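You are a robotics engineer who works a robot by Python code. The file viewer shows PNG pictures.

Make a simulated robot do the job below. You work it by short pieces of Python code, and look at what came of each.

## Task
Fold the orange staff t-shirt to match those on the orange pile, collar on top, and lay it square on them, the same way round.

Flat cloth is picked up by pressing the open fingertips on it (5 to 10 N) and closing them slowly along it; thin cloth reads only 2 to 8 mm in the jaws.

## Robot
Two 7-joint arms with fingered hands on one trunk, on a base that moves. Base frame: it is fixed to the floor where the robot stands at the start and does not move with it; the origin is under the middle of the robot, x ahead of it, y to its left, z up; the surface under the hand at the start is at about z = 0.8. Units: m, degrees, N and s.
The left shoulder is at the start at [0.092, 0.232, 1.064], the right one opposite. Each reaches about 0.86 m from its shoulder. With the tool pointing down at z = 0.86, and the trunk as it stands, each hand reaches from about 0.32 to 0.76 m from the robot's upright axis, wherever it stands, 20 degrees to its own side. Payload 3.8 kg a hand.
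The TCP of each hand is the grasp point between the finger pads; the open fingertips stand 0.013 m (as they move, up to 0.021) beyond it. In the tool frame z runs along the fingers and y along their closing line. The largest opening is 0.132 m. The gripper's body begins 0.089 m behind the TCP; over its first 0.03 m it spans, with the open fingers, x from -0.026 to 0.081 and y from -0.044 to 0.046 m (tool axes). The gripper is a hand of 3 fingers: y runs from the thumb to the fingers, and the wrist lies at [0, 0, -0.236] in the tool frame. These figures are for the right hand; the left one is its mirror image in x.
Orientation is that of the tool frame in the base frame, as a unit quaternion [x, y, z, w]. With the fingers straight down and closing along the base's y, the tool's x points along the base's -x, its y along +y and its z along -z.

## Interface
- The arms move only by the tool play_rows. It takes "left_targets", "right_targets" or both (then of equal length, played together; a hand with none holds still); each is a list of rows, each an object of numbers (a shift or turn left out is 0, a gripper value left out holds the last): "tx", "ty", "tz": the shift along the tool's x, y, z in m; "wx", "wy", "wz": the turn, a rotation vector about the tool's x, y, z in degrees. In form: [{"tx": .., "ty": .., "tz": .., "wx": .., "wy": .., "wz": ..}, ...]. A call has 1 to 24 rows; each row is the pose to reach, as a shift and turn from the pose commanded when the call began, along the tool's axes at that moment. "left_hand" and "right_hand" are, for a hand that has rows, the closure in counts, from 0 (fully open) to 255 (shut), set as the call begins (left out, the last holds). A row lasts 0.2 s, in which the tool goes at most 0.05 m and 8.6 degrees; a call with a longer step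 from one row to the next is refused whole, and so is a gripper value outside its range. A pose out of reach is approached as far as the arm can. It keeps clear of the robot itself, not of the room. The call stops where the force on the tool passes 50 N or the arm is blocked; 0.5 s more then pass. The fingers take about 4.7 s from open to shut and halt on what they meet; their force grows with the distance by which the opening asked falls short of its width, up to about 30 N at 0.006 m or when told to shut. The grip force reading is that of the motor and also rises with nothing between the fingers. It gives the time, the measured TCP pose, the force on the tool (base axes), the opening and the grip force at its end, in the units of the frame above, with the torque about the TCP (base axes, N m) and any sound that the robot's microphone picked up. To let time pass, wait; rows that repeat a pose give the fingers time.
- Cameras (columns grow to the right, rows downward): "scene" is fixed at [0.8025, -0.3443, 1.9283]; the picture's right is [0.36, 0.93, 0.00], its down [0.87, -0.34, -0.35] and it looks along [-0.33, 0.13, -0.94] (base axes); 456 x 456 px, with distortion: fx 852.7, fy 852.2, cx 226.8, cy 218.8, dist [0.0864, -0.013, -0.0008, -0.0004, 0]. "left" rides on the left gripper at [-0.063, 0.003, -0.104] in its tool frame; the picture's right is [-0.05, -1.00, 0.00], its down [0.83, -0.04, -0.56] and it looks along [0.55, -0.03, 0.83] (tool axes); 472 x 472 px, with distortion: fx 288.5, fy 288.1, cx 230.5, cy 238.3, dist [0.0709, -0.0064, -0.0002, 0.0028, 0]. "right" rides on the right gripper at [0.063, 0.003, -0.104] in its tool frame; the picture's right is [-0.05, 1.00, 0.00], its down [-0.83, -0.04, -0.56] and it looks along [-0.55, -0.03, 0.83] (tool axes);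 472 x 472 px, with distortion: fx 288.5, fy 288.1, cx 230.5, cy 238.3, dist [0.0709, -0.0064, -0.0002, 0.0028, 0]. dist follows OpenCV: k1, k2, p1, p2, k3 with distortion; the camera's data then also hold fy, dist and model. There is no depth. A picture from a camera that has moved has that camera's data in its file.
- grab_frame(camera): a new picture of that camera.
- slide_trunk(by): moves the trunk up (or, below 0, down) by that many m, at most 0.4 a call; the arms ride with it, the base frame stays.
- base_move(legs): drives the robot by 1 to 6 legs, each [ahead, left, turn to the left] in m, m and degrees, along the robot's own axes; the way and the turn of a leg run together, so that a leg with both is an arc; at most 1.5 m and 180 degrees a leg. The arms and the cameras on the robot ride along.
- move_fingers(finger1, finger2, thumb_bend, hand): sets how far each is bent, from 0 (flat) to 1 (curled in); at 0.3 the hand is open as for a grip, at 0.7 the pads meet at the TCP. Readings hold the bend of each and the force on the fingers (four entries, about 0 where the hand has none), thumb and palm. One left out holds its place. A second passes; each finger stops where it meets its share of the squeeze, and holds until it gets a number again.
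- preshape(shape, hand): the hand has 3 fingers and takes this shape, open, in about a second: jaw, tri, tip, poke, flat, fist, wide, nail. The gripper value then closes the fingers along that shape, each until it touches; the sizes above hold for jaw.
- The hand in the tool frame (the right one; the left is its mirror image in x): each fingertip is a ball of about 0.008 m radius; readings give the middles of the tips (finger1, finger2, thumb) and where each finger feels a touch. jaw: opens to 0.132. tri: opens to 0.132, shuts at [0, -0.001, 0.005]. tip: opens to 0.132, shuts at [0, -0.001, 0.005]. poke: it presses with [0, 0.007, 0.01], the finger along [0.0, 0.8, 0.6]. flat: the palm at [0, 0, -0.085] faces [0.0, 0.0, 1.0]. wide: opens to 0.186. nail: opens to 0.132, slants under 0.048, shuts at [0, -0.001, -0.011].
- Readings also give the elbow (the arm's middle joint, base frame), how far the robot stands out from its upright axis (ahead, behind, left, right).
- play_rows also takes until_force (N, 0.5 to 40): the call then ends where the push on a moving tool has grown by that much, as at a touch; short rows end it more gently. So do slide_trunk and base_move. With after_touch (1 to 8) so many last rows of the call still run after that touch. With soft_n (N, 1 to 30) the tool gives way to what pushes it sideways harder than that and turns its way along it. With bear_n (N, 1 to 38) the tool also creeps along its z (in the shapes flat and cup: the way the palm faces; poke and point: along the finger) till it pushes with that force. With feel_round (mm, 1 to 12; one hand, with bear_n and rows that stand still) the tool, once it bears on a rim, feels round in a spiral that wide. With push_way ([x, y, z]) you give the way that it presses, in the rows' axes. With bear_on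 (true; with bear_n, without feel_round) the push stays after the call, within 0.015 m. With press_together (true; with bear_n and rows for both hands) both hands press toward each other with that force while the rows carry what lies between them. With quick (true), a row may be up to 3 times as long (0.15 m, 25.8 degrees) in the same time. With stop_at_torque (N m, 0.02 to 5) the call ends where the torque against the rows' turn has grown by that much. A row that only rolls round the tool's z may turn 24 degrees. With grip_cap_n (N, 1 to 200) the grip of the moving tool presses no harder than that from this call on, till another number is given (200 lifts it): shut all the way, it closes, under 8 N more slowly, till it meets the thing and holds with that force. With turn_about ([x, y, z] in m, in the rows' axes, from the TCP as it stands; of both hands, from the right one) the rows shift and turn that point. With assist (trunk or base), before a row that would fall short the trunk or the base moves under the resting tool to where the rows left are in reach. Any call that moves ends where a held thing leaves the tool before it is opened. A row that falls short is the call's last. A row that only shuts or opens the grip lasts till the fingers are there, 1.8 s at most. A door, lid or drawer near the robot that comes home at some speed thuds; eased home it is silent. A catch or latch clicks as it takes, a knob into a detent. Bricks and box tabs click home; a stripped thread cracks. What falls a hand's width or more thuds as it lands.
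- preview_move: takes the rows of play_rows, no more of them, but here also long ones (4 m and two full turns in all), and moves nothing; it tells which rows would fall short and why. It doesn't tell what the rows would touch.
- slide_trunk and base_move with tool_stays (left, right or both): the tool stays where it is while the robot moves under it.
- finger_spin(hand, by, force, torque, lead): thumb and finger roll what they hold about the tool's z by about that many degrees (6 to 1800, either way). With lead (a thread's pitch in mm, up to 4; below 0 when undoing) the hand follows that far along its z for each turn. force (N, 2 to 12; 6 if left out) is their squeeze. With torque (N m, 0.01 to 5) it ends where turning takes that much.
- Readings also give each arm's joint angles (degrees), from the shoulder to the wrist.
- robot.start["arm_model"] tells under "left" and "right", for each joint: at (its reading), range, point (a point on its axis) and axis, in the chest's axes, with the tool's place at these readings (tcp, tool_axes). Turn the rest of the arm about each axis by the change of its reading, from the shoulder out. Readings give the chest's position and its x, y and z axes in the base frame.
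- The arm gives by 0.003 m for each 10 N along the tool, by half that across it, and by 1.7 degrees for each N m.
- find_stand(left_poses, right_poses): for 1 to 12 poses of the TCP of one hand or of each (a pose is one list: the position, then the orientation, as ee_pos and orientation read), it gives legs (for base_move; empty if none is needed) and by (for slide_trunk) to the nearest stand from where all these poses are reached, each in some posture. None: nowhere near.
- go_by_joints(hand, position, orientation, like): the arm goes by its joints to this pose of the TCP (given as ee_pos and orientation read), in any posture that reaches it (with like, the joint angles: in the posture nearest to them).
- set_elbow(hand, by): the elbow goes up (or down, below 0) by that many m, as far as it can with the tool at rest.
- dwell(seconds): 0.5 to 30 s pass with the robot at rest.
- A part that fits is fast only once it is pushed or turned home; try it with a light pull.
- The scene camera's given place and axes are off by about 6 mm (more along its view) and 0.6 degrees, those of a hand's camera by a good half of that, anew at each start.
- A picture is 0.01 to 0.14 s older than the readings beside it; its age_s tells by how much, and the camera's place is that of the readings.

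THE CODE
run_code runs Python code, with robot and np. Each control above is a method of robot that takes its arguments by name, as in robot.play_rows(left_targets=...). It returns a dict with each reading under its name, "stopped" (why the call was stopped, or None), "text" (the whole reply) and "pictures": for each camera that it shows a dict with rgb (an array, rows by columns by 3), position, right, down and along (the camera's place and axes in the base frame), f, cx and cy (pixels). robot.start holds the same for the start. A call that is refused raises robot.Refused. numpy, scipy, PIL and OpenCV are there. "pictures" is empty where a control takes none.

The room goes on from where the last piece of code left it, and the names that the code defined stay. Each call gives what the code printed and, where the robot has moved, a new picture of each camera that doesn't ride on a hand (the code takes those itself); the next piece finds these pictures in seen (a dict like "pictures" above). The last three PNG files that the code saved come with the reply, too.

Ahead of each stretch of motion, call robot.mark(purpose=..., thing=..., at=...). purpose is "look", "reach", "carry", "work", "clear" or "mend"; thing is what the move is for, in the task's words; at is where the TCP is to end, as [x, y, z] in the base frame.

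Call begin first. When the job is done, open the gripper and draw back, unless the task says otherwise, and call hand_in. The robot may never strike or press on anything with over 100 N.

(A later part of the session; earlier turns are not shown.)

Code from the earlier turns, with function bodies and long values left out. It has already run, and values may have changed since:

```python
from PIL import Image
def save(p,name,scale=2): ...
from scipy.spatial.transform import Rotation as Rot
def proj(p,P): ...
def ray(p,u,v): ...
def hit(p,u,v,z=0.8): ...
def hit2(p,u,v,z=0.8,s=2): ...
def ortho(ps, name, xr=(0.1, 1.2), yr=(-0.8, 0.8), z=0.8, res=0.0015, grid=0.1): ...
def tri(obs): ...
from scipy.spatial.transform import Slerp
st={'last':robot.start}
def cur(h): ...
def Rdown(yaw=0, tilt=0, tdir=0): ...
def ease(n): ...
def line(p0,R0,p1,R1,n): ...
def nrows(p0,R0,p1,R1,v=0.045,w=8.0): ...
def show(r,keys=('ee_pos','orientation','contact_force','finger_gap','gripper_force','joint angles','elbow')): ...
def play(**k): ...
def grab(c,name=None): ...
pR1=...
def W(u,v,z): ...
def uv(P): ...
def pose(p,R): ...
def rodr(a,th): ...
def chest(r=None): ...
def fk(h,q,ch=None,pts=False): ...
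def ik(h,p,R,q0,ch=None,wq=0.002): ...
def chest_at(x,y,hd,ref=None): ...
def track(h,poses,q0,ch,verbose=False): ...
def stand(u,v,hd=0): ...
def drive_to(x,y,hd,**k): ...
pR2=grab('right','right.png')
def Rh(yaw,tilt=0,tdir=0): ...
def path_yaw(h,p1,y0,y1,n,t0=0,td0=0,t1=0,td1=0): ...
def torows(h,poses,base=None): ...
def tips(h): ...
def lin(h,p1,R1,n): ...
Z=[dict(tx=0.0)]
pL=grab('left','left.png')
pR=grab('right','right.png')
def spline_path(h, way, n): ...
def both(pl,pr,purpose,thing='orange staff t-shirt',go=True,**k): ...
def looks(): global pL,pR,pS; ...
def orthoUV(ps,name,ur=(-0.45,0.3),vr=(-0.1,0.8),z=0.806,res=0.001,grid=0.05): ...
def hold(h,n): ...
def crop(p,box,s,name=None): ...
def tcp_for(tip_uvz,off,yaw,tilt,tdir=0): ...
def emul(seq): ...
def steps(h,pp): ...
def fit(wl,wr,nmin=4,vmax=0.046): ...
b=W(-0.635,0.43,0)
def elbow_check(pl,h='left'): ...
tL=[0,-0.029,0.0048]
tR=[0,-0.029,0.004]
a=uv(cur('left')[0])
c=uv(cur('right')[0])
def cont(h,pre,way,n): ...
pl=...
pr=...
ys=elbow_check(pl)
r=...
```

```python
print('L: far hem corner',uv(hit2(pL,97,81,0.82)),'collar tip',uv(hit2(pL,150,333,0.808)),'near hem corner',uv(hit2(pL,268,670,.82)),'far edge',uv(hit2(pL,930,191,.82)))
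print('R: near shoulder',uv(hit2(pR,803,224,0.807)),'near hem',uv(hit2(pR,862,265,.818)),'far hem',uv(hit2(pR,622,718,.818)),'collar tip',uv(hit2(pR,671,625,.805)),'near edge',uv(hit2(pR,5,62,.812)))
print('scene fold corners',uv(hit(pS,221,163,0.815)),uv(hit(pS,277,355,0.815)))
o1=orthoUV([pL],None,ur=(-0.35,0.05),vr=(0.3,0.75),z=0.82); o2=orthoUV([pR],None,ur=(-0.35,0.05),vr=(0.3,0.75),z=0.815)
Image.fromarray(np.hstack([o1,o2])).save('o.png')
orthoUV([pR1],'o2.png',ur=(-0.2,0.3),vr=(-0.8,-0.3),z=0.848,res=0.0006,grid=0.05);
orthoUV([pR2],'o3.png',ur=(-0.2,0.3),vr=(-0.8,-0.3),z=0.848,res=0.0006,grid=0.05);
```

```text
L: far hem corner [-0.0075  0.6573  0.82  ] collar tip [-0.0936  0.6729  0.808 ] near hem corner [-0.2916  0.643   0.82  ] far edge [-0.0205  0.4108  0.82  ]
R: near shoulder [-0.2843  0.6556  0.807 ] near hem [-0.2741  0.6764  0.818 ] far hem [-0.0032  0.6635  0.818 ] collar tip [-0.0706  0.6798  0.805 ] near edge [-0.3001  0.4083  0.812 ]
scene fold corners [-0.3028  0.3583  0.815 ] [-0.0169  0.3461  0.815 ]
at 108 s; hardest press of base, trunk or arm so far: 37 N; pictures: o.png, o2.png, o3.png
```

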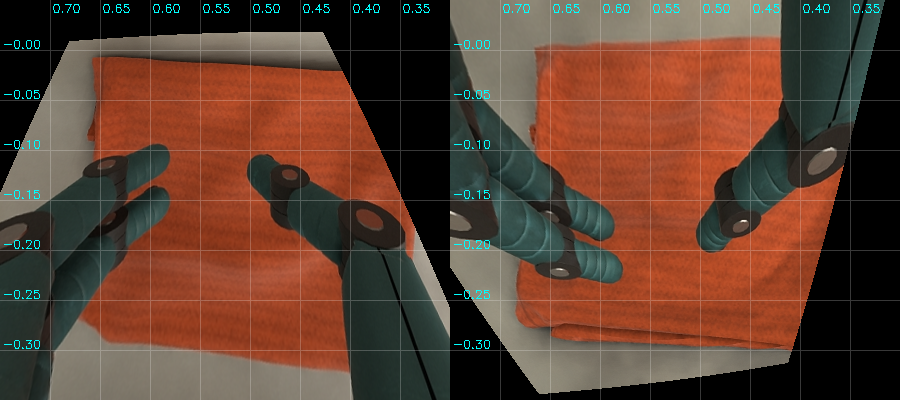

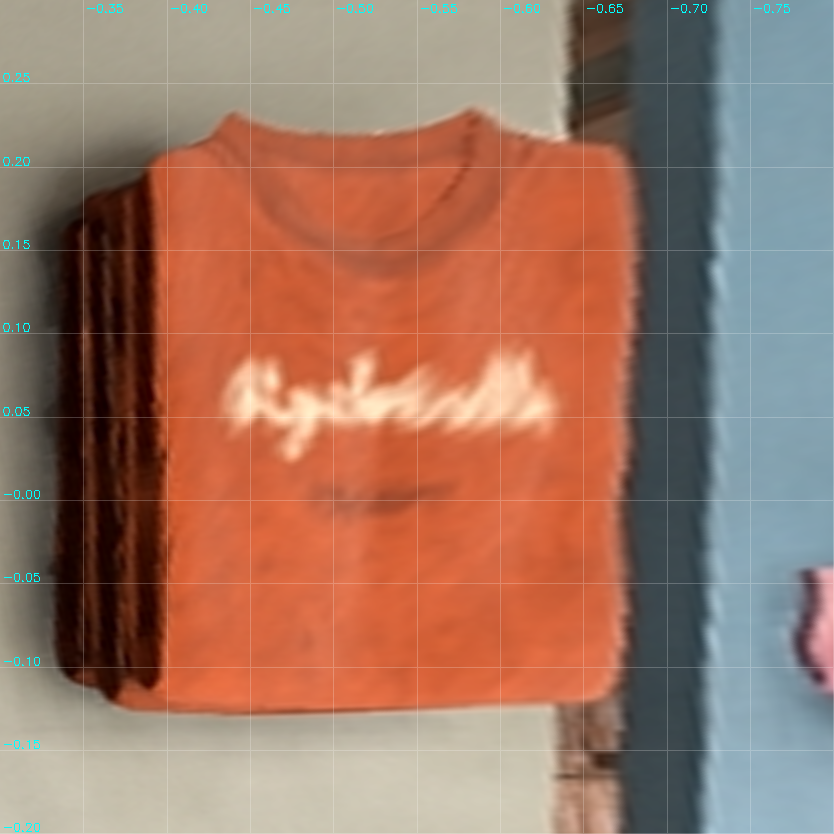

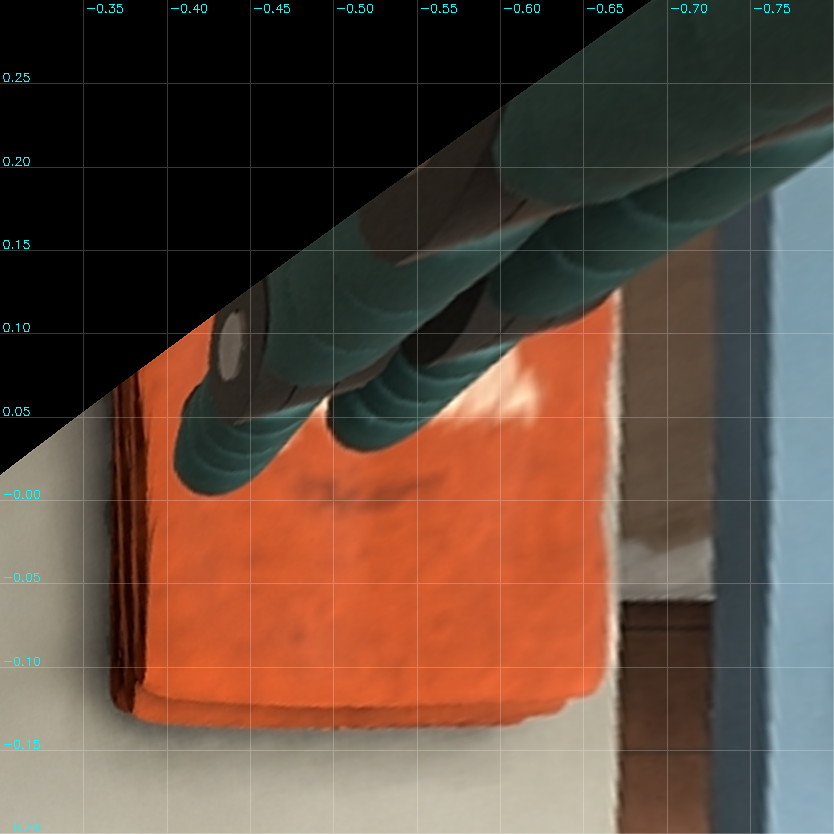

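```python
pl,pr=fit([(-0.06,0.42,0.90,-1,4,90),(-0.058,0.368,0.862,-2.5,2,90)],[(-0.257,0.43,0.897,7,4,90),(-0.261,0.378,0.86,4,2,90)],7)
r=both(pl,pr,'reach')
if r: looks(); print([uv(t) for t in tips('left')],[uv(t) for t in tips('right')])
B=(-0.635,0.43,0.4); C=(-0.585,-0.531,0); D=(-0.70,-0.531,0)
def pair(u,v,z,yaw,tilt,s=0.204,dy=0):
    # two grips about a middle; yaw 0: left far / right near ; yaw 90: left on the left. tilt: fingers lean toward the face side
    a=np.radians(yaw); d=np.array([np.cos(a),np.sin(a)])*s/2
    return (u+d[0],v+d[1],z,yaw,tilt,yaw-90),(u-d[0],v-d[1],z,yaw+dy,tilt,yaw-90)
seq=[(B,)+pair(-0.16,0.375,0.83,-2.5,0,dy=7),(B,)+pair(-0.15,0.38,0.95,0,0,dy=7),(B,)+pair(-0.13,0.39,1.06,10,5,dy=4),(B,)+pair(-0.10,0.40,1.15,35,15),(B,)+pair(-0.04,0.42,1.21,65,35),(B,)+pair(0.06,0.43,1.23,90,55),(B,)+pair(0.2,0.43,1.23,90,72),
     (C,)+pair(0.25,-0.531,1.21,90,72),(C,)+pair(0.15,-0.531,1.11,90,70),(D,)+pair(0.15,-0.531,1.11,90,70),(D,)+pair(0.0,-0.531,0.96,90,66),(D,)+pair(-0.115,-0.531,0.875,90,62),(D,)+pair(-0.17,-0.531,0.90,90,45)]
emul(seq)
```

```text
rows 7 [(np.float64(0.03129781442175538), np.float64(1.923261761385106)), (np.float64(0.02980483989161881), np.float64(1.671982107132254))]
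t 110.2 stopped None
  left ee_pos=[0.5758, -0.1756, 0.8622] orientation=[0.057, 0.998, 0.017, 0.0] contact_force=[-0.5, 0.0, -0.1] finger_gap=0.0417 gripper_force=0.0 joint angles=[130.2, 23.0, -88.7, 57.8, -74.6, 86.9, -31.6] elbow=[0.4231, 0.0739, 1.1151]
  right ee_pos=[0.374, -0.1526, 0.8603] orientation=[-0.004, 1.0, 0.017, 0.003] contact_force=[0.0, 0.2, 0.4] finger_gap=0.0402 gripper_force=0.0 joint angles=[160.8, 49.7, -122.5, 127.2, -62.8, 48.3, 172.5] elbow=[0.3161, -0.3931, 1.2759]
  base [0.007, -0.075, -3.4] chest [0.053, -0.0786, 1.0485] trunk [-0.349, 0.133]
[array([-0.0442,  0.3955,  0.858 ]), array([-0.0695,  0.3973,  0.8582]), array([-0.0589,  0.3394,  0.8575])] [array([-0.2756,  0.405 ,  0.8562]), array([-0.2511,  0.4072,  0.8564]), array([-0.2582,  0.3497,  0.855 ])]
every row is in reach
at 110 s; hardest press of base, trunk or arm so far: 37 N; pictures: scene, left.png, right.png
```

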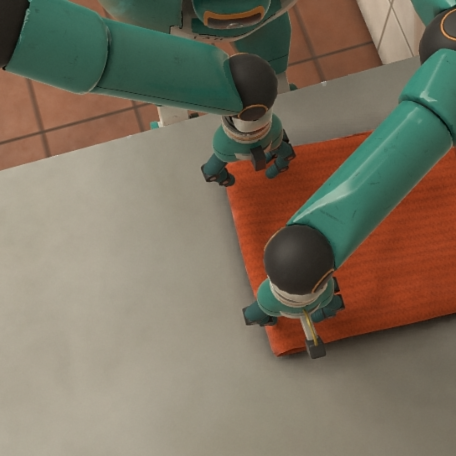

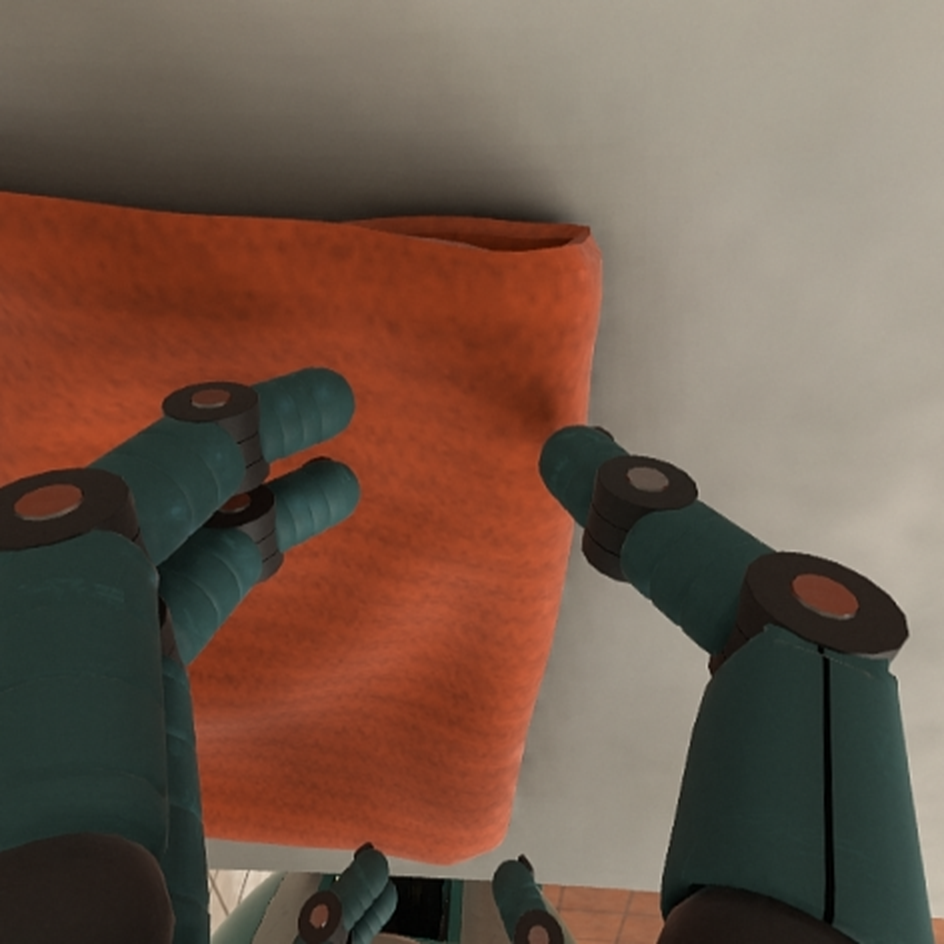

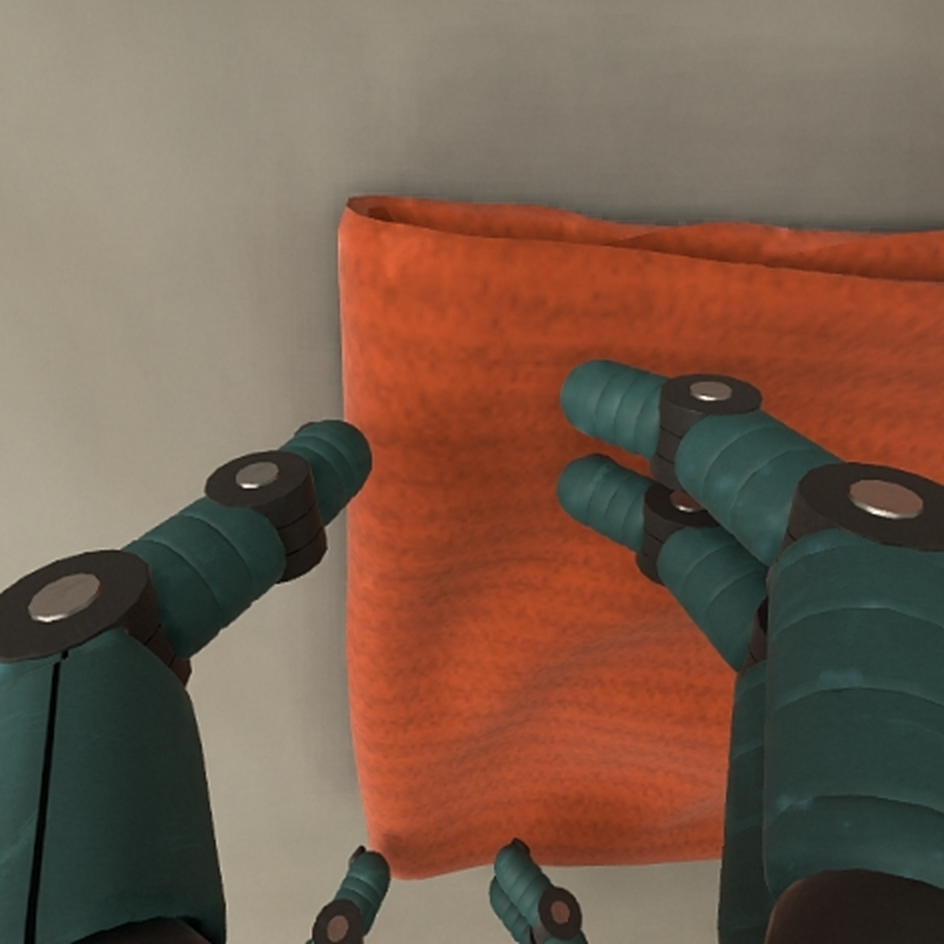

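```python
for z in(0.812,0.825):
    print(z,'L',uv(hit2(pL,601,270,z)),uv(hit2(pL,588,400,z)),uv(hit2(pL,560,600,z)),'corner',uv(hit2(pL,590,228,z)),'| R',uv(hit2(pR,338,240,z)),uv(hit2(pR,343,400,z)),uv(hit2(pR,347,600,z)),'corner',uv(hit2(pR,350,198,z)))
print(uv(tri([(pL,585,243),(pR,395,878)])),uv(tri([(pR,345,215),(pL,490,850)])))
```

```text
0.812 L [-0.0341  0.3351  0.812 ] [-0.0704  0.3335  0.812 ] [-0.1519  0.3336  0.812 ] corner [-0.0243  0.3392  0.812 ] | R [-0.2919  0.3487  0.812 ] [-0.249   0.3457  0.812 ] [-0.1681  0.3396  0.812 ] corner [-0.3011  0.3525  0.812 ]
0.825 L [-0.0308  0.3376  0.825 ] [-0.0641  0.3362  0.825 ] [-0.1387  0.3363  0.825 ] corner [-0.0219  0.3414  0.825 ] | R [-0.2947  0.3508  0.825 ] [-0.2555  0.348   0.825 ] [-0.1816  0.3425  0.825 ] corner [-0.3031  0.3542  0.825 ]
[-0.0214  0.3489  0.8413] [-0.3006  0.3544  0.8294]
at 110 s; hardest press of base, trunk or arm so far: 37 N; pictures: none, as the robot has not moved
```

```python
gL=W(-0.059,0.360,0.812); gR=W(-0.262,0.371,0.808)
robot.mark(purpose='reach',thing='orange staff t-shirt',at=[float(gL[0]),float(gL[1]),0.826])
def lin2(h,p1,R1,n):
    p0,R0=cur(h); sl=Slerp([0,1],Rot.concatenate([R0,R1])); out=[]
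    for k in np.arange(1,n+1)/n:
        j=min(1,k*2.5); p=p0+(p1-p0)*j; p[2]=p0[2]+(p1[2]-p0[2])*k; out.append((p,sl(j)))
    return out
r=play(left_targets=torows('left',lin2('left',gL,Rh(-2.5,4,90),10)),right_targets=torows('right',lin2('right',gR,Rh(4,3,90),10)),until_force=3)
robot.mark(purpose='work',thing='orange staff t-shirt',at=cur('left')[0].tolist())
r=play(left_targets=Z*3,right_targets=Z*3,bear_n=7)
print([uv(t) for t in tips('left')],[uv(t) for t in tips('right')])
if min(r['left_contact_force'][2],r['right_contact_force'][2])>4.5:
    r=play(left_targets=Z*5,right_targets=Z*5,bear_n=7,left_hand=255,right_hand=255)
    print([uv(t) for t in tips('left')],[uv(t) for t in tips('right')])
looks(); orthoUV([pS],'o.png',z=0.815);
```

```text
t 112.7 stopped stopped in row 9 (left hand): the force on the tool changed by as much as was asked; the commanded pose now lies on the row's line, as far along as the tool got
  left ee_pos=[0.5747, -0.1841, 0.8264] orientation=[0.056, 0.998, 0.036, 0.001] contact_force=[-0.2, -0.1, 2.4] finger_gap=0.039 gripper_force=0.0 joint angles=[128.0, 18.7, -90.7, 54.0, -76.4, 85.8, -31.7] elbow=[0.4211, 0.054, 1.0938]
  right ee_pos=[0.3722, -0.1593, 0.8214] orientation=[-0.003, 1.0, 0.024, 0.002] contact_force=[0.1, -0.4, 2.1] finger_gap=0.0408 gripper_force=0.1 joint angles=[162.1, 44.2, -132.0, 128.4, -64.5, 36.8, 172.4] elbow=[0.321, -0.365, 1.279]
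  base [0.007, -0.075, -3.4] chest [0.0528, -0.0784, 1.048] trunk [-0.349, 0.132]
t 114.2 stopped None
  left ee_pos=[0.5747, -0.1836, 0.8249] orientation=[0.056, 0.998, 0.036, 0.001] contact_force=[-0.1, -0.4, 4.7] finger_gap=0.0399 gripper_force=0.0 joint angles=[127.8, 18.8, -90.7, 54.2, -76.5, 85.6, -31.6] elbow=[0.4212, 0.0549, 1.0939]
  right ee_pos=[0.373, -0.1589, 0.8204] orientation=[-0.003, 1.0, 0.024, 0.002] contact_force=[0.0, -1.0, 5.7] finger_gap=0.0399 gripper_force=0.0 joint angles=[161.9, 44.0, -132.0, 128.2, -64.6, 36.7, 172.4] elbow=[0.3221, -0.3649, 1.278]
  base [0.007, -0.0751, -3.4] chest [0.0526, -0.0787, 1.0481] trunk [-0.349, 0.132]
[array([-0.0449,  0.3876,  0.8218]), array([-0.0701,  0.3893,  0.822 ]), array([-0.0598,  0.3321,  0.8178])] [array([-0.2756,  0.3983,  0.8164]), array([-0.2517,  0.4009,  0.8169]), array([-0.2588,  0.3434,  0.8147])]
t 117.2 stopped None
  left ee_pos=[0.5746, -0.1828, 0.8253] orientation=[0.055, 0.998, 0.035, 0.001] contact_force=[-1.9, 1.2, 6.7] finger_gap=0.0147 gripper_force=30.5 joint angles=[127.8, 19.0, -90.7, 54.5, -76.5, 85.6, -31.5] elbow=[0.4209, 0.056, 1.094]
  right ee_pos=[0.3733, -0.1578, 0.8206] orientation=[-0.004, 1.0, 0.027, 0.003] contact_force=[1.3, 1.2, 6.5] finger_gap=0.0078 gripper_force=29.7 joint angles=[161.9, 44.0, -132.1, 128.3, -64.9, 36.3, 172.6] elbow=[0.3221, -0.3649, 1.278]
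  base [0.007, -0.075, -3.4] chest [0.0524, -0.078, 1.0483] trunk [-0.349, 0.132]
[array([-0.0469,  0.3762,  0.8224]), array([-0.0702,  0.3779,  0.8221]), array([-0.0603,  0.353 ,  0.8236])] [array([-0.2745,  0.3847,  0.8171]), array([-0.2505,  0.3859,  0.8165]), array([-0.2606,  0.3633,  0.8168])]
at 119 s; hardest press of base, trunk or arm so far: 37 N; pictures: scene, left.png, right.png, o.png
```

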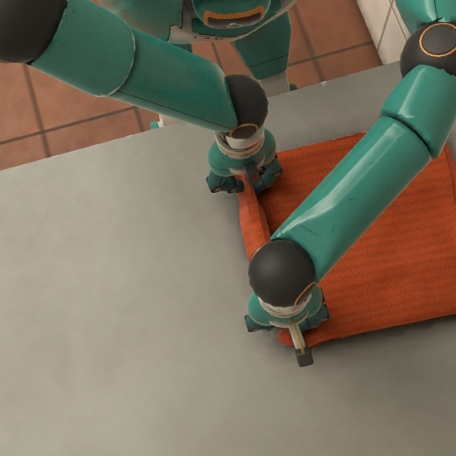

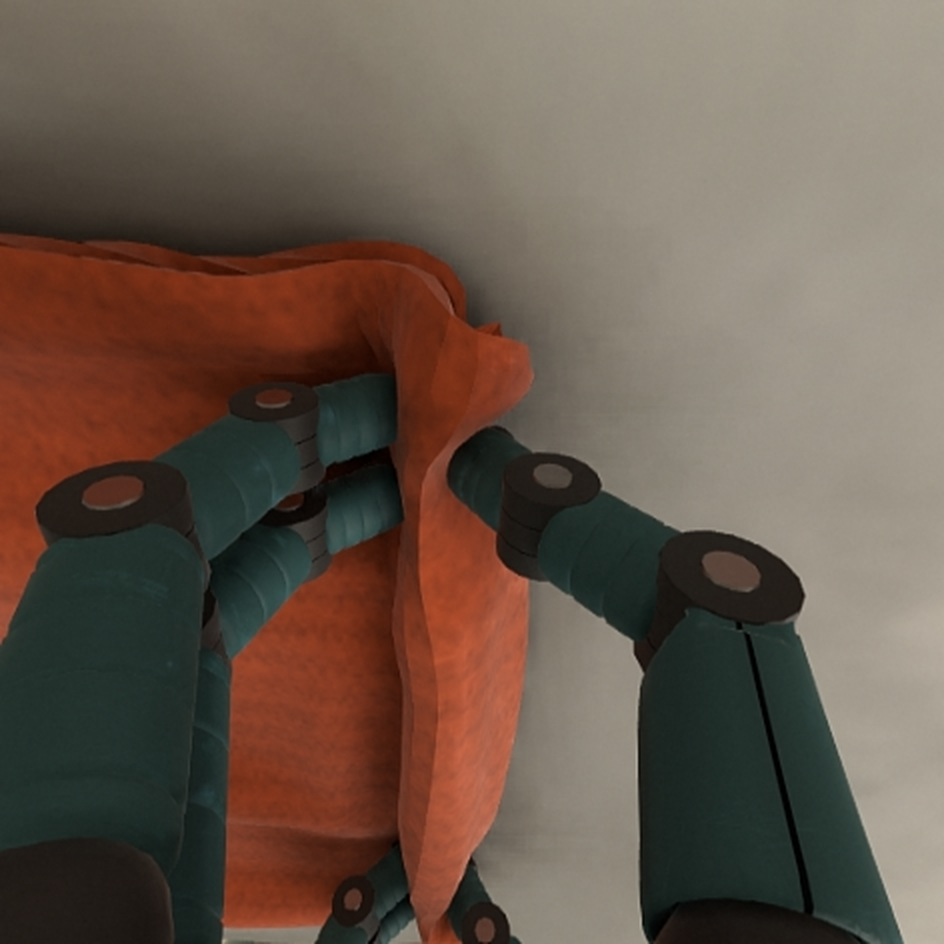

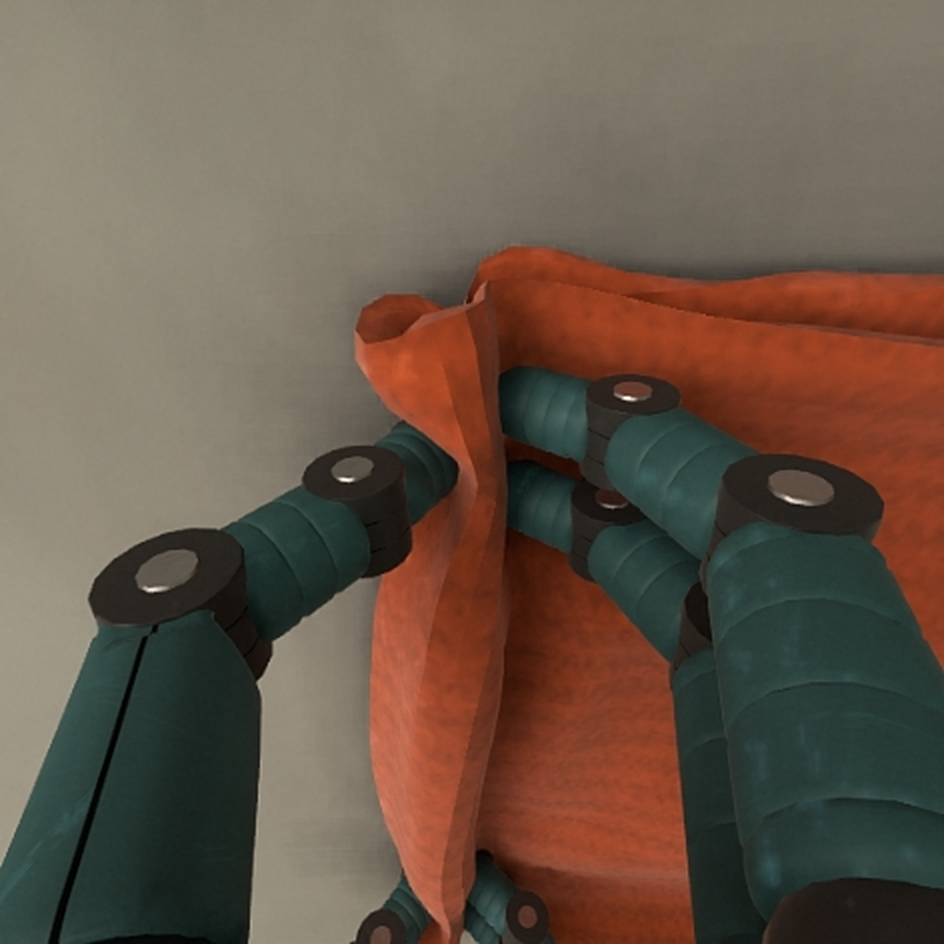

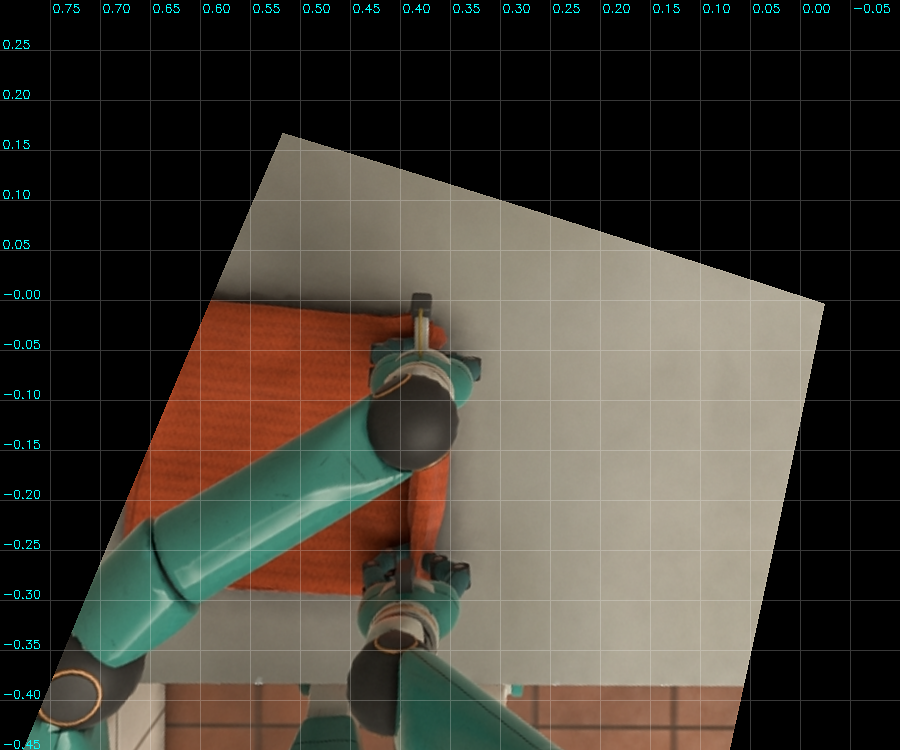

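```python
def pairs(ws):
    P=[pair(*w[:5],s=0.203,dy=w[5] if len(w)>5 else 0) for w in ws]
    return [(l[0],l[1],l[2]+0.002)+l[3:] for l,r_ in P],[(r_[0],r_[1],r_[2]-0.002)+r_[3:] for l,r_ in P]
pl,pr=fit(*pairs([(-0.16,0.378,0.88,-3,0,7),(-0.155,0.40,0.97,-3,0,7),(-0.15,0.415,1.05,-2,2,6)]),11)
elbow_check(pl)
r=both(pl,pr,'carry')
if r: looks()
```

```text
rows 11 [(np.float64(0.03040403296035705), np.float64(1.6350711848312385)), (np.float64(0.02997973990409695), np.float64(1.27626807673097))]
elbow y [0.058, 0.066, 0.078, 0.088, 0.092, 0.094, 0.094, 0.094, 0.092, 0.089, 0.088]
t 122.3 stopped None
  left ee_pos=[0.5886, -0.1342, 1.0481] orientation=[0.049, 0.999, -0.018, -0.002] contact_force=[-0.9, 0.2, -0.8] finger_gap=0.0144 gripper_force=29.8 joint angles=[143.6, 28.6, -82.1, 45.7, -67.7, 103.4, -41.2] elbow=[0.4, 0.0889, 1.198]
  right ee_pos=[0.3871, -0.1133, 1.0448] orientation=[-0.001, 1.0, -0.017, -0.003] contact_force=[0.4, 0.4, -0.5] finger_gap=0.0075 gripper_force=29.8 joint angles=[162.9, 50.6, -96.0, 104.3, -46.7, 86.0, 167.0] elbow=[0.301, -0.3909, 1.292]
  base [0.007, -0.075, -3.4] chest [0.0535, -0.0784, 1.0473] trunk [-0.349, 0.132]
at 124 s; hardest press of base, trunk or arm so far: 37 N; pictures: scene, left.png, right.png
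```

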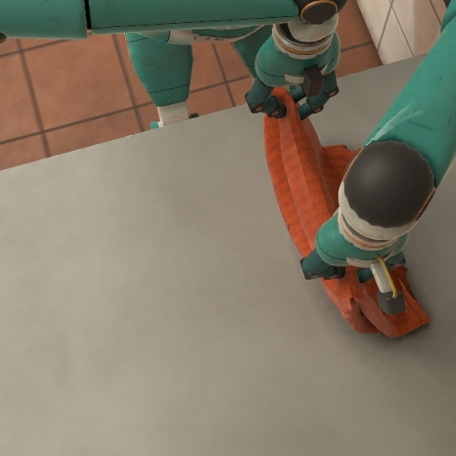

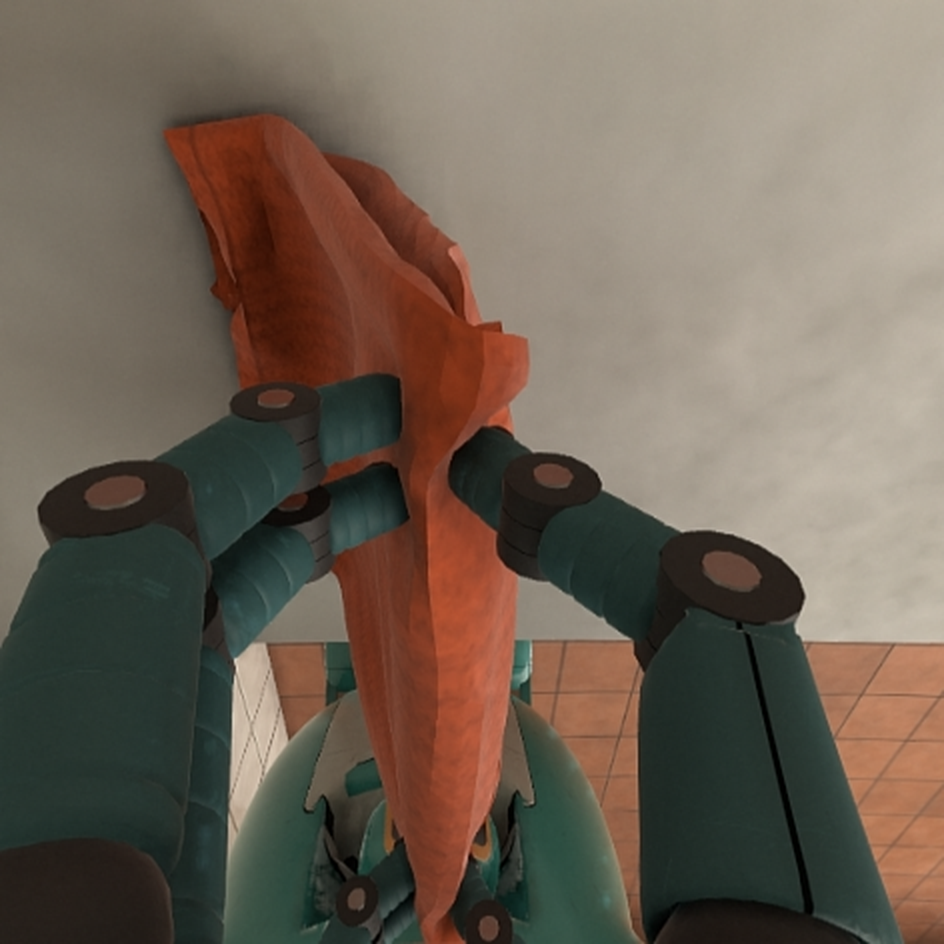

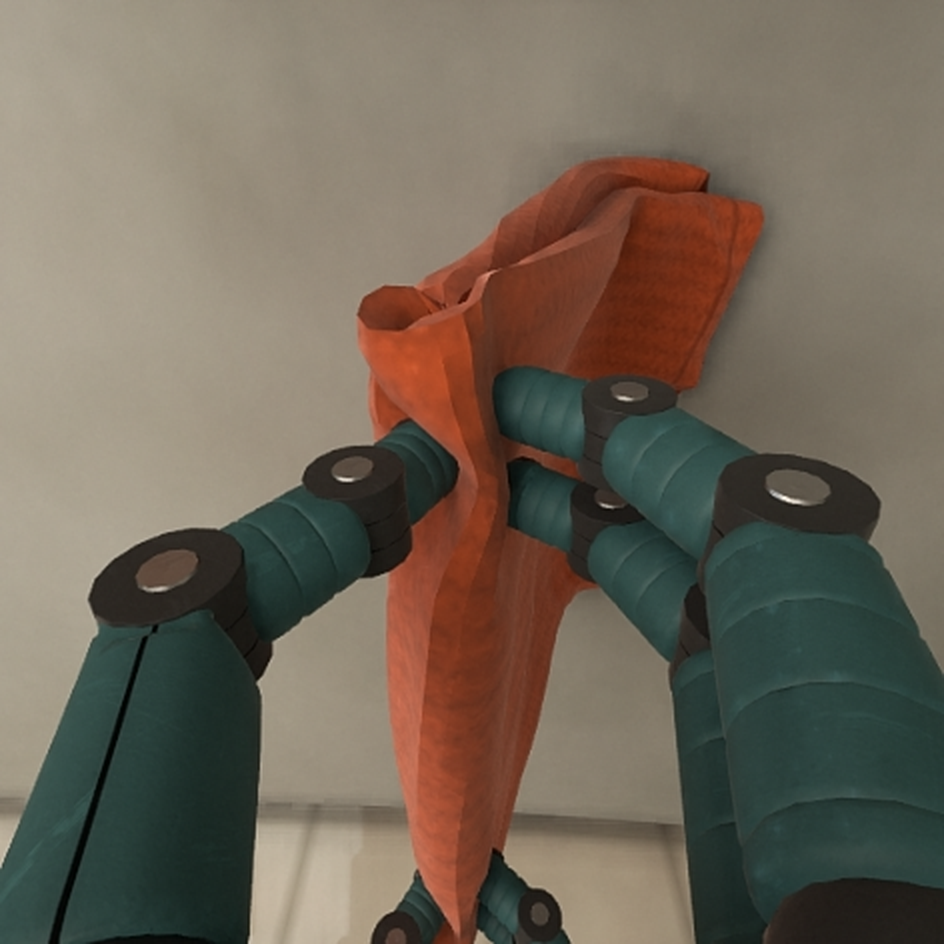

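```python
pl,pr=fit(*pairs([(-0.135,0.41,1.14,8,10,5),(-0.09,0.405,1.195,35,24,3),(-0.01,0.40,1.215,65,44,2),(0.09,0.40,1.215,86,62,2),(0.17,0.40,1.21,90,72,2)]),24)
ys=elbow_check(pl)
print('spacing',[round(float(np.linalg.norm(a[0]-b[0])),3) for a,b in zip(pl,pr)])
if max(ys)<0.29:
    r=both(pl,pr,'carry')
    if r: looks()
```

```text
rows 24 [(np.float64(0.022092691378991867), np.float64(9.500068998825506)), (np.float64(0.03180313084564533), np.float64(8.005817954313388))]
elbow y [0.088, 0.087, 0.084, 0.079, 0.071, 0.058, 0.046, 0.075, 0.101, 0.124, 0.151, 0.184, 0.208, 0.224, 0.231, 0.232, 0.226, 0.215, 0.206, 0.197, 0.188, 0.181, 0.176, 0.174]
spacing [0.203, 0.203, 0.203, 0.202, 0.201, 0.199, 0.194, 0.189, 0.187, 0.188, 0.189, 0.191, 0.195, 0.199, 0.2, 0.201, 0.202, 0.204, 0.204, 0.204, 0.204, 0.204, 0.203, 0.203]
right hand would fall short: row 9 (row 9: joint 1, 6 at its end (1 is at the shoulder); short by 0.01 m and 3.0 degrees; another posture of the arm reaches the last pose; with assist the robot looks for a place from which the rows are in reach)
left fingertips at the last pose, as now bent (base frame): [[0.812, -0.046, 1.197], [0.81, -0.07, 1.197], [0.815, -0.058, 1.22]]
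right fingertips at the last pose, as now bent (base frame): [[0.797, -0.274, 1.196], [0.8, -0.25, 1.195], [0.804, -0.262, 1.216]]
at 128 s; hardest press of base, trunk or arm so far: 37 N; pictures: scene
```

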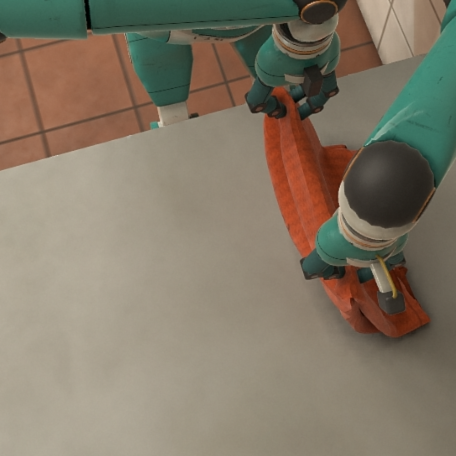

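```python
from scipy.interpolate import PchipInterpolator as PI
def pair_path(w0,ws,n,s=0.203):
    A=np.array([w0]+ws,float)
    d=np.linalg.norm(np.diff(A[:,:3],axis=0),axis=1)+0.004*np.hypot(np.diff(A[:,3]),np.diff(A[:,4])); t=np.r_[0,np.cumsum(d)]; t/=t[-1]
    f=PI(t,A); pl=[];pr=[]
    for k in np.clip(ease(n),0,1):
        w=f(k); l,r_=pair(*w[:5],s=s,dy=w[5])
        pl.append((W(l[0],l[1],l[2]+0.002),Rh(*l[3:]))); pr.append((W(r_[0],r_[1],r_[2]-0.002),Rh(*r_[3:])))
    return pl,pr
def mid():
    a=uv(cur('left')[0]); b=uv(cur('right')[0]); m=(a+b)/2; return [m[0],m[1],m[2],np.degrees(np.arctan2(a[1]-b[1],a[0]-b[0]))]
print(mid())
pl,pr=pair_path(mid()+[2,6],[(-0.115,0.405,1.135,8,10,5),(-0.06,0.40,1.185,33,26,3),(0.01,0.40,1.21,62,45,2),(0.10,0.40,1.215,85,63,2),(0.17,0.40,1.21,90,72,2)],24)
ys=elbow_check(pl); print(steps('left',pl),steps('right',pr))
if max(ys)<0.29:
    r=both(pl,pr,'carry')
    if r: looks()
```

```text
[np.float64(-0.14934999999999998), np.float64(0.41435), np.float64(1.04645), np.float64(-2.1210963966614558)]
elbow y [0.087, 0.081, 0.07, 0.049, 0.021, 0.03, 0.041, 0.052, 0.062, 0.069, 0.058, 0.062, 0.063, 0.062, 0.058, 0.051, 0.042, 0.033, 0.027, 0.023, 0.021, 0.02, 0.02, 0.021]
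(np.float64(0.02345409909445695), np.float64(8.081149867001955)) (np.float64(0.031115222981254013), np.float64(7.883922753654187))
left hand would fall short: row 5, 6, 7, 8, 9 (row 5: the arm is stretched; short by 0.01 m and 1.0 degrees; another posture of the arm reaches the last pose; with assist the robot looks for a place from which the rows are in reach)
left fingertips at the last pose, as now bent (base frame): [[0.812, -0.046, 1.197], [0.81, -0.07, 1.197], [0.815, -0.058, 1.22]]
right fingertips at the last pose, as now bent (base frame): [[0.797, -0.274, 1.196], [0.8, -0.25, 1.195], [0.804, -0.262, 1.216]]
at 132 s; hardest press of base, trunk or arm so far: 37 N; pictures: scene
```

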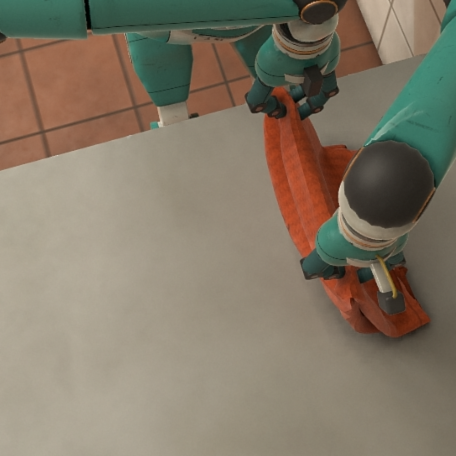

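```python
cands=[[(-0.14,0.415,1.13,8,14,5),(-0.09,0.415,1.18,33,30,3),(-0.01,0.41,1.205,62,48,2),(0.09,0.40,1.215,85,64,2),(0.17,0.40,1.21,90,72,2)],
       [(-0.135,0.43,1.125,10,16,5),(-0.08,0.43,1.17,35,34,3),(0.0,0.42,1.20,63,52,2),(0.09,0.41,1.21,85,66,2),(0.17,0.40,1.21,90,72,2)]]
for ws in cands:
    pl,pr=pair_path(mid()+[2,6],ws,24)
    pv=robot.preview_move(left_targets=torows('left',pl),right_targets=torows('right',pr))['text'].split('\n')[0]; print(pv,steps('left',pl),steps('right',pr))
    if pv.startswith('every'): break
ys=elbow_check(pl)
if pv.startswith('every') and max(ys)<0.28:
    r=both(pl,pr,'carry')
    if r: looks()
```

```text
right hand would fall short: row 9, 10 (row 9: joint 1, 6 at its end (1 is at the shoulder); short by 0.016 m and 5.0 degrees; another posture of the arm reaches the last pose; with assist the robot looks for a place from which the rows are in reach) (np.float64(0.02144360946154819), np.float64(8.3049606367054)) (np.float64(0.033368926019149266), np.float64(7.873956176094495))
every row is in reach (np.float64(0.021320412959291678), np.float64(8.131840174431542)) (np.float64(0.03300694440878953), np.float64(7.724396501525501))
elbow y [0.09, 0.094, 0.102, 0.111, 0.123, 0.138, 0.159, 0.181, 0.204, 0.225, 0.243, 0.257, 0.266, 0.271, 0.272, 0.269, 0.26, 0.246, 0.231, 0.215, 0.199, 0.187, 0.179, 0.176]
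t 141.7 stopped None
  left ee_pos=[0.812, -0.0587, 1.2125] orientation=[-0.551, 0.592, -0.43, 0.401] contact_force=[-2.2, -0.1, -0.2] finger_gap=0.0135 gripper_force=29.8 joint angles=[146.1, 44.5, -91.6, 63.3, -122.2, 56.1, 64.6] elbow=[0.3939, 0.1758, 1.2219]
  right ee_pos=[0.7981, -0.2616, 1.2085] orientation=[-0.563, 0.581, -0.438, 0.392] contact_force=[-8.0, 3.7, 1.4] finger_gap=0.0075 gripper_force=30.0 joint angles=[140.8, 54.5, -84.4, 70.8, -125.9, 57.6, 58.8] elbow=[0.3521, -0.4301, 1.204]
  base [0.007, -0.075, -3.4] chest [0.0533, -0.0783, 1.049] trunk [-0.349, 0.132]
at 142 s; hardest press of base, trunk or arm so far: 37 N; pictures: scene, left.png, right.png
```

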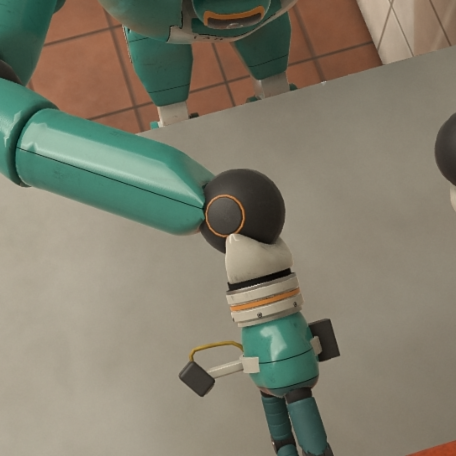

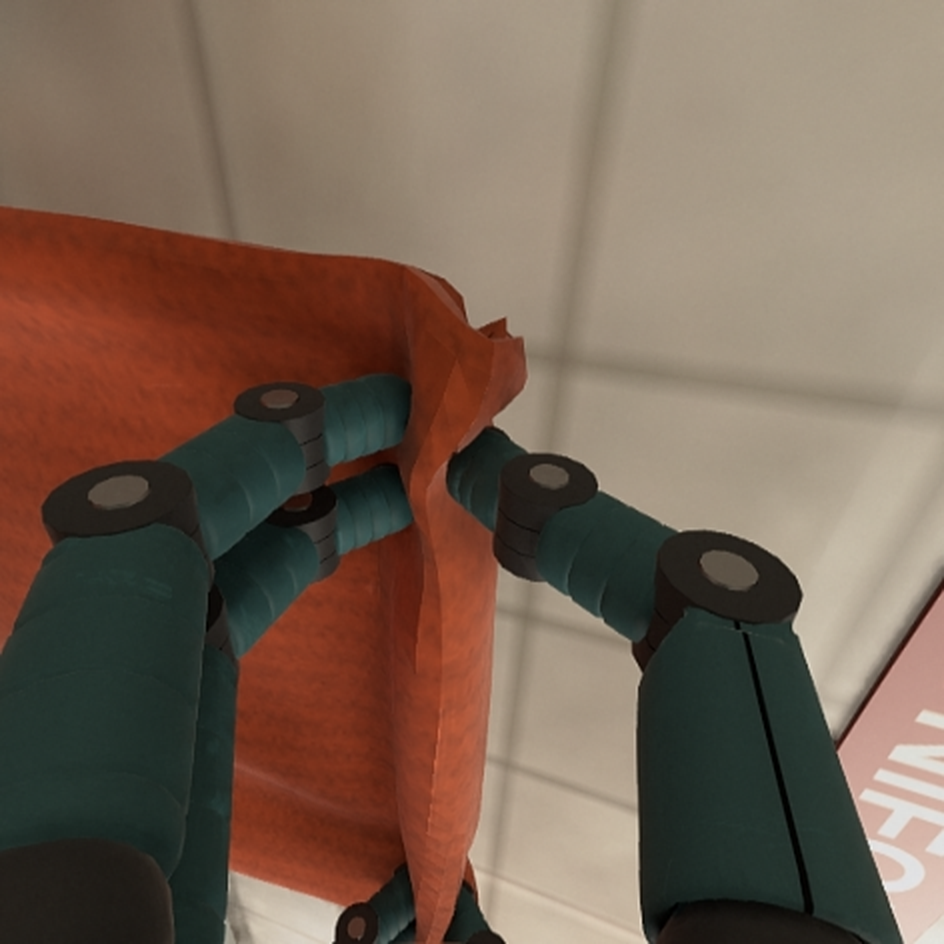

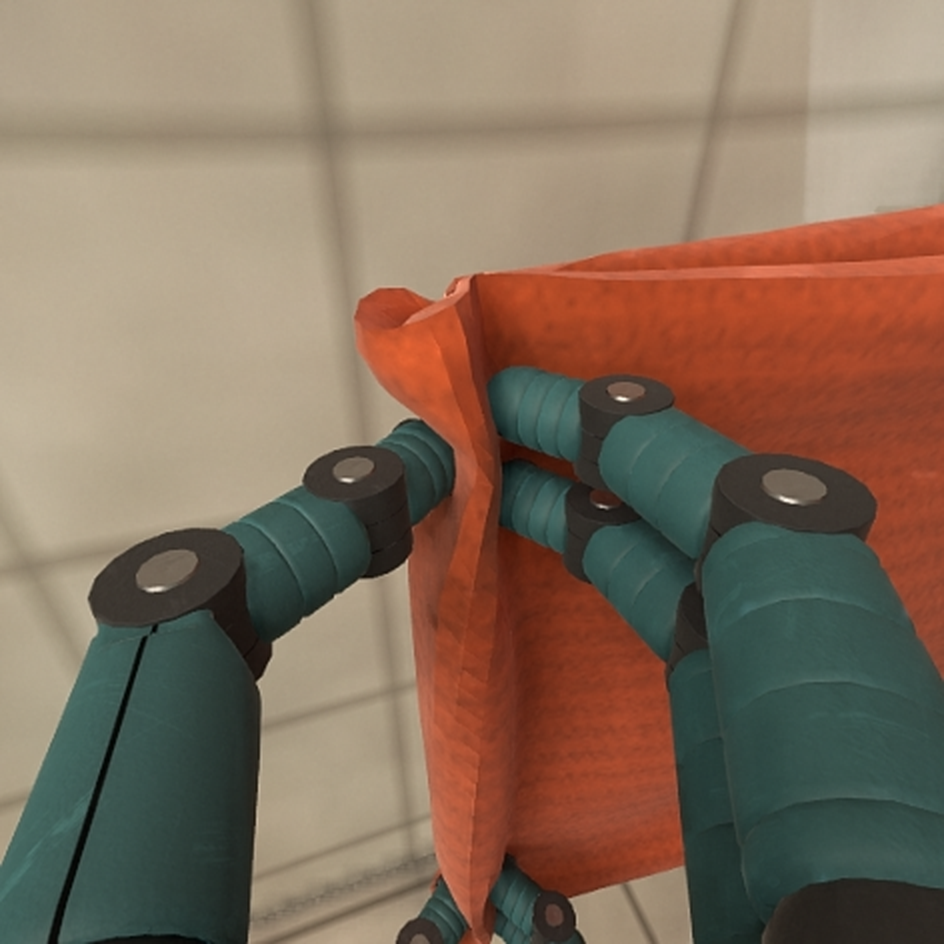

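```python
vc=-0.531
for su in(-0.63,-0.65,-0.67):
    C=(su,vc+0.03,0); print(su)
    seq=[(C,)+pair(u,vc,z,90,t,s=0.203,dy=2) for u,z,t in((0.22,1.195,76),(0.25,1.16,76),(0.235,1.135,74),(0.18,1.12,70),(0.11,1.07,64),(0.04,1.0,58),(-0.015,0.93,53),(-0.055,0.886,50),(-0.10,0.90,40),(-0.05,0.90,-10),(-0.15,0.885,-22))]
    emul(seq)
```

```text
-0.63
every row is in reach
-0.65
every row is in reach
-0.67
left hand would fall short: row 2 (row 2: the arm is stretched; short by 0.034 m and 0.0 degrees; another posture of the arm reaches the last pose; with assist the robot looks for a place from which the rows are in reach)
right hand would fall short: row 2 (row 2: the arm is stretched; short by 0.009 m and 0.0 degrees; another posture of the arm reaches the last pose; with assist the robot looks for a place from which the rows are in reach)
at 142 s; hardest press of base, trunk or arm so far: 37 N; pictures: scene
```

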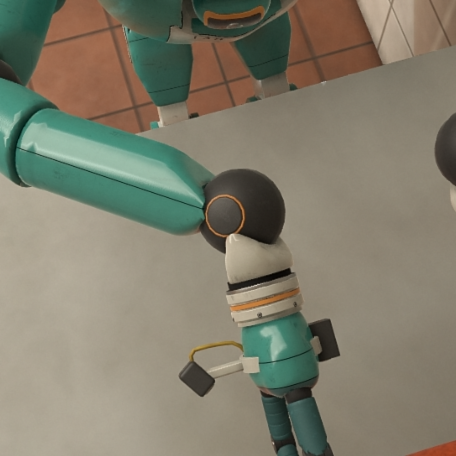

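```python
b=W(-0.63,-0.505,0)
robot.mark(purpose='carry',thing='orange staff t-shirt',at=W(0.175,-0.43,1.21).tolist())
r=drive_to(b[0],b[1],-3.6)
print(mid()); looks()
```

```text
t 150.9 stopped None
  left ee_pos=[0.7457, -1.0038, 1.2121] orientation=[-0.547, 0.596, -0.434, 0.397] contact_force=[-2.2, -0.2, -0.1] finger_gap=0.0135 gripper_force=30.0 joint angles=[146.1, 44.6, -91.7, 63.4, -122.3, 56.1, 64.7] elbow=[0.331, -0.763, 1.2221]
  right ee_pos=[0.7289, -1.2068, 1.2083] orientation=[-0.557, 0.587, -0.441, 0.389] contact_force=[-7.9, 4.1, 1.5] finger_gap=0.0075 gripper_force=30.2 joint angles=[140.8, 54.4, -84.4, 70.7, -126.0, 57.6, 58.8] elbow=[0.2801, -1.3681, 1.204]
  base [-0.0601, -1.0113, -4.5] chest [-0.0133, -1.0121, 1.0491] trunk [-0.35, 0.132]
[np.float64(0.16465000000000002), np.float64(-0.5485), np.float64(1.2102), np.float64(89.07141690680886)]
at 151 s; hardest press of base, trunk or arm so far: 37 N; pictures: scene, left.png, right.png
```

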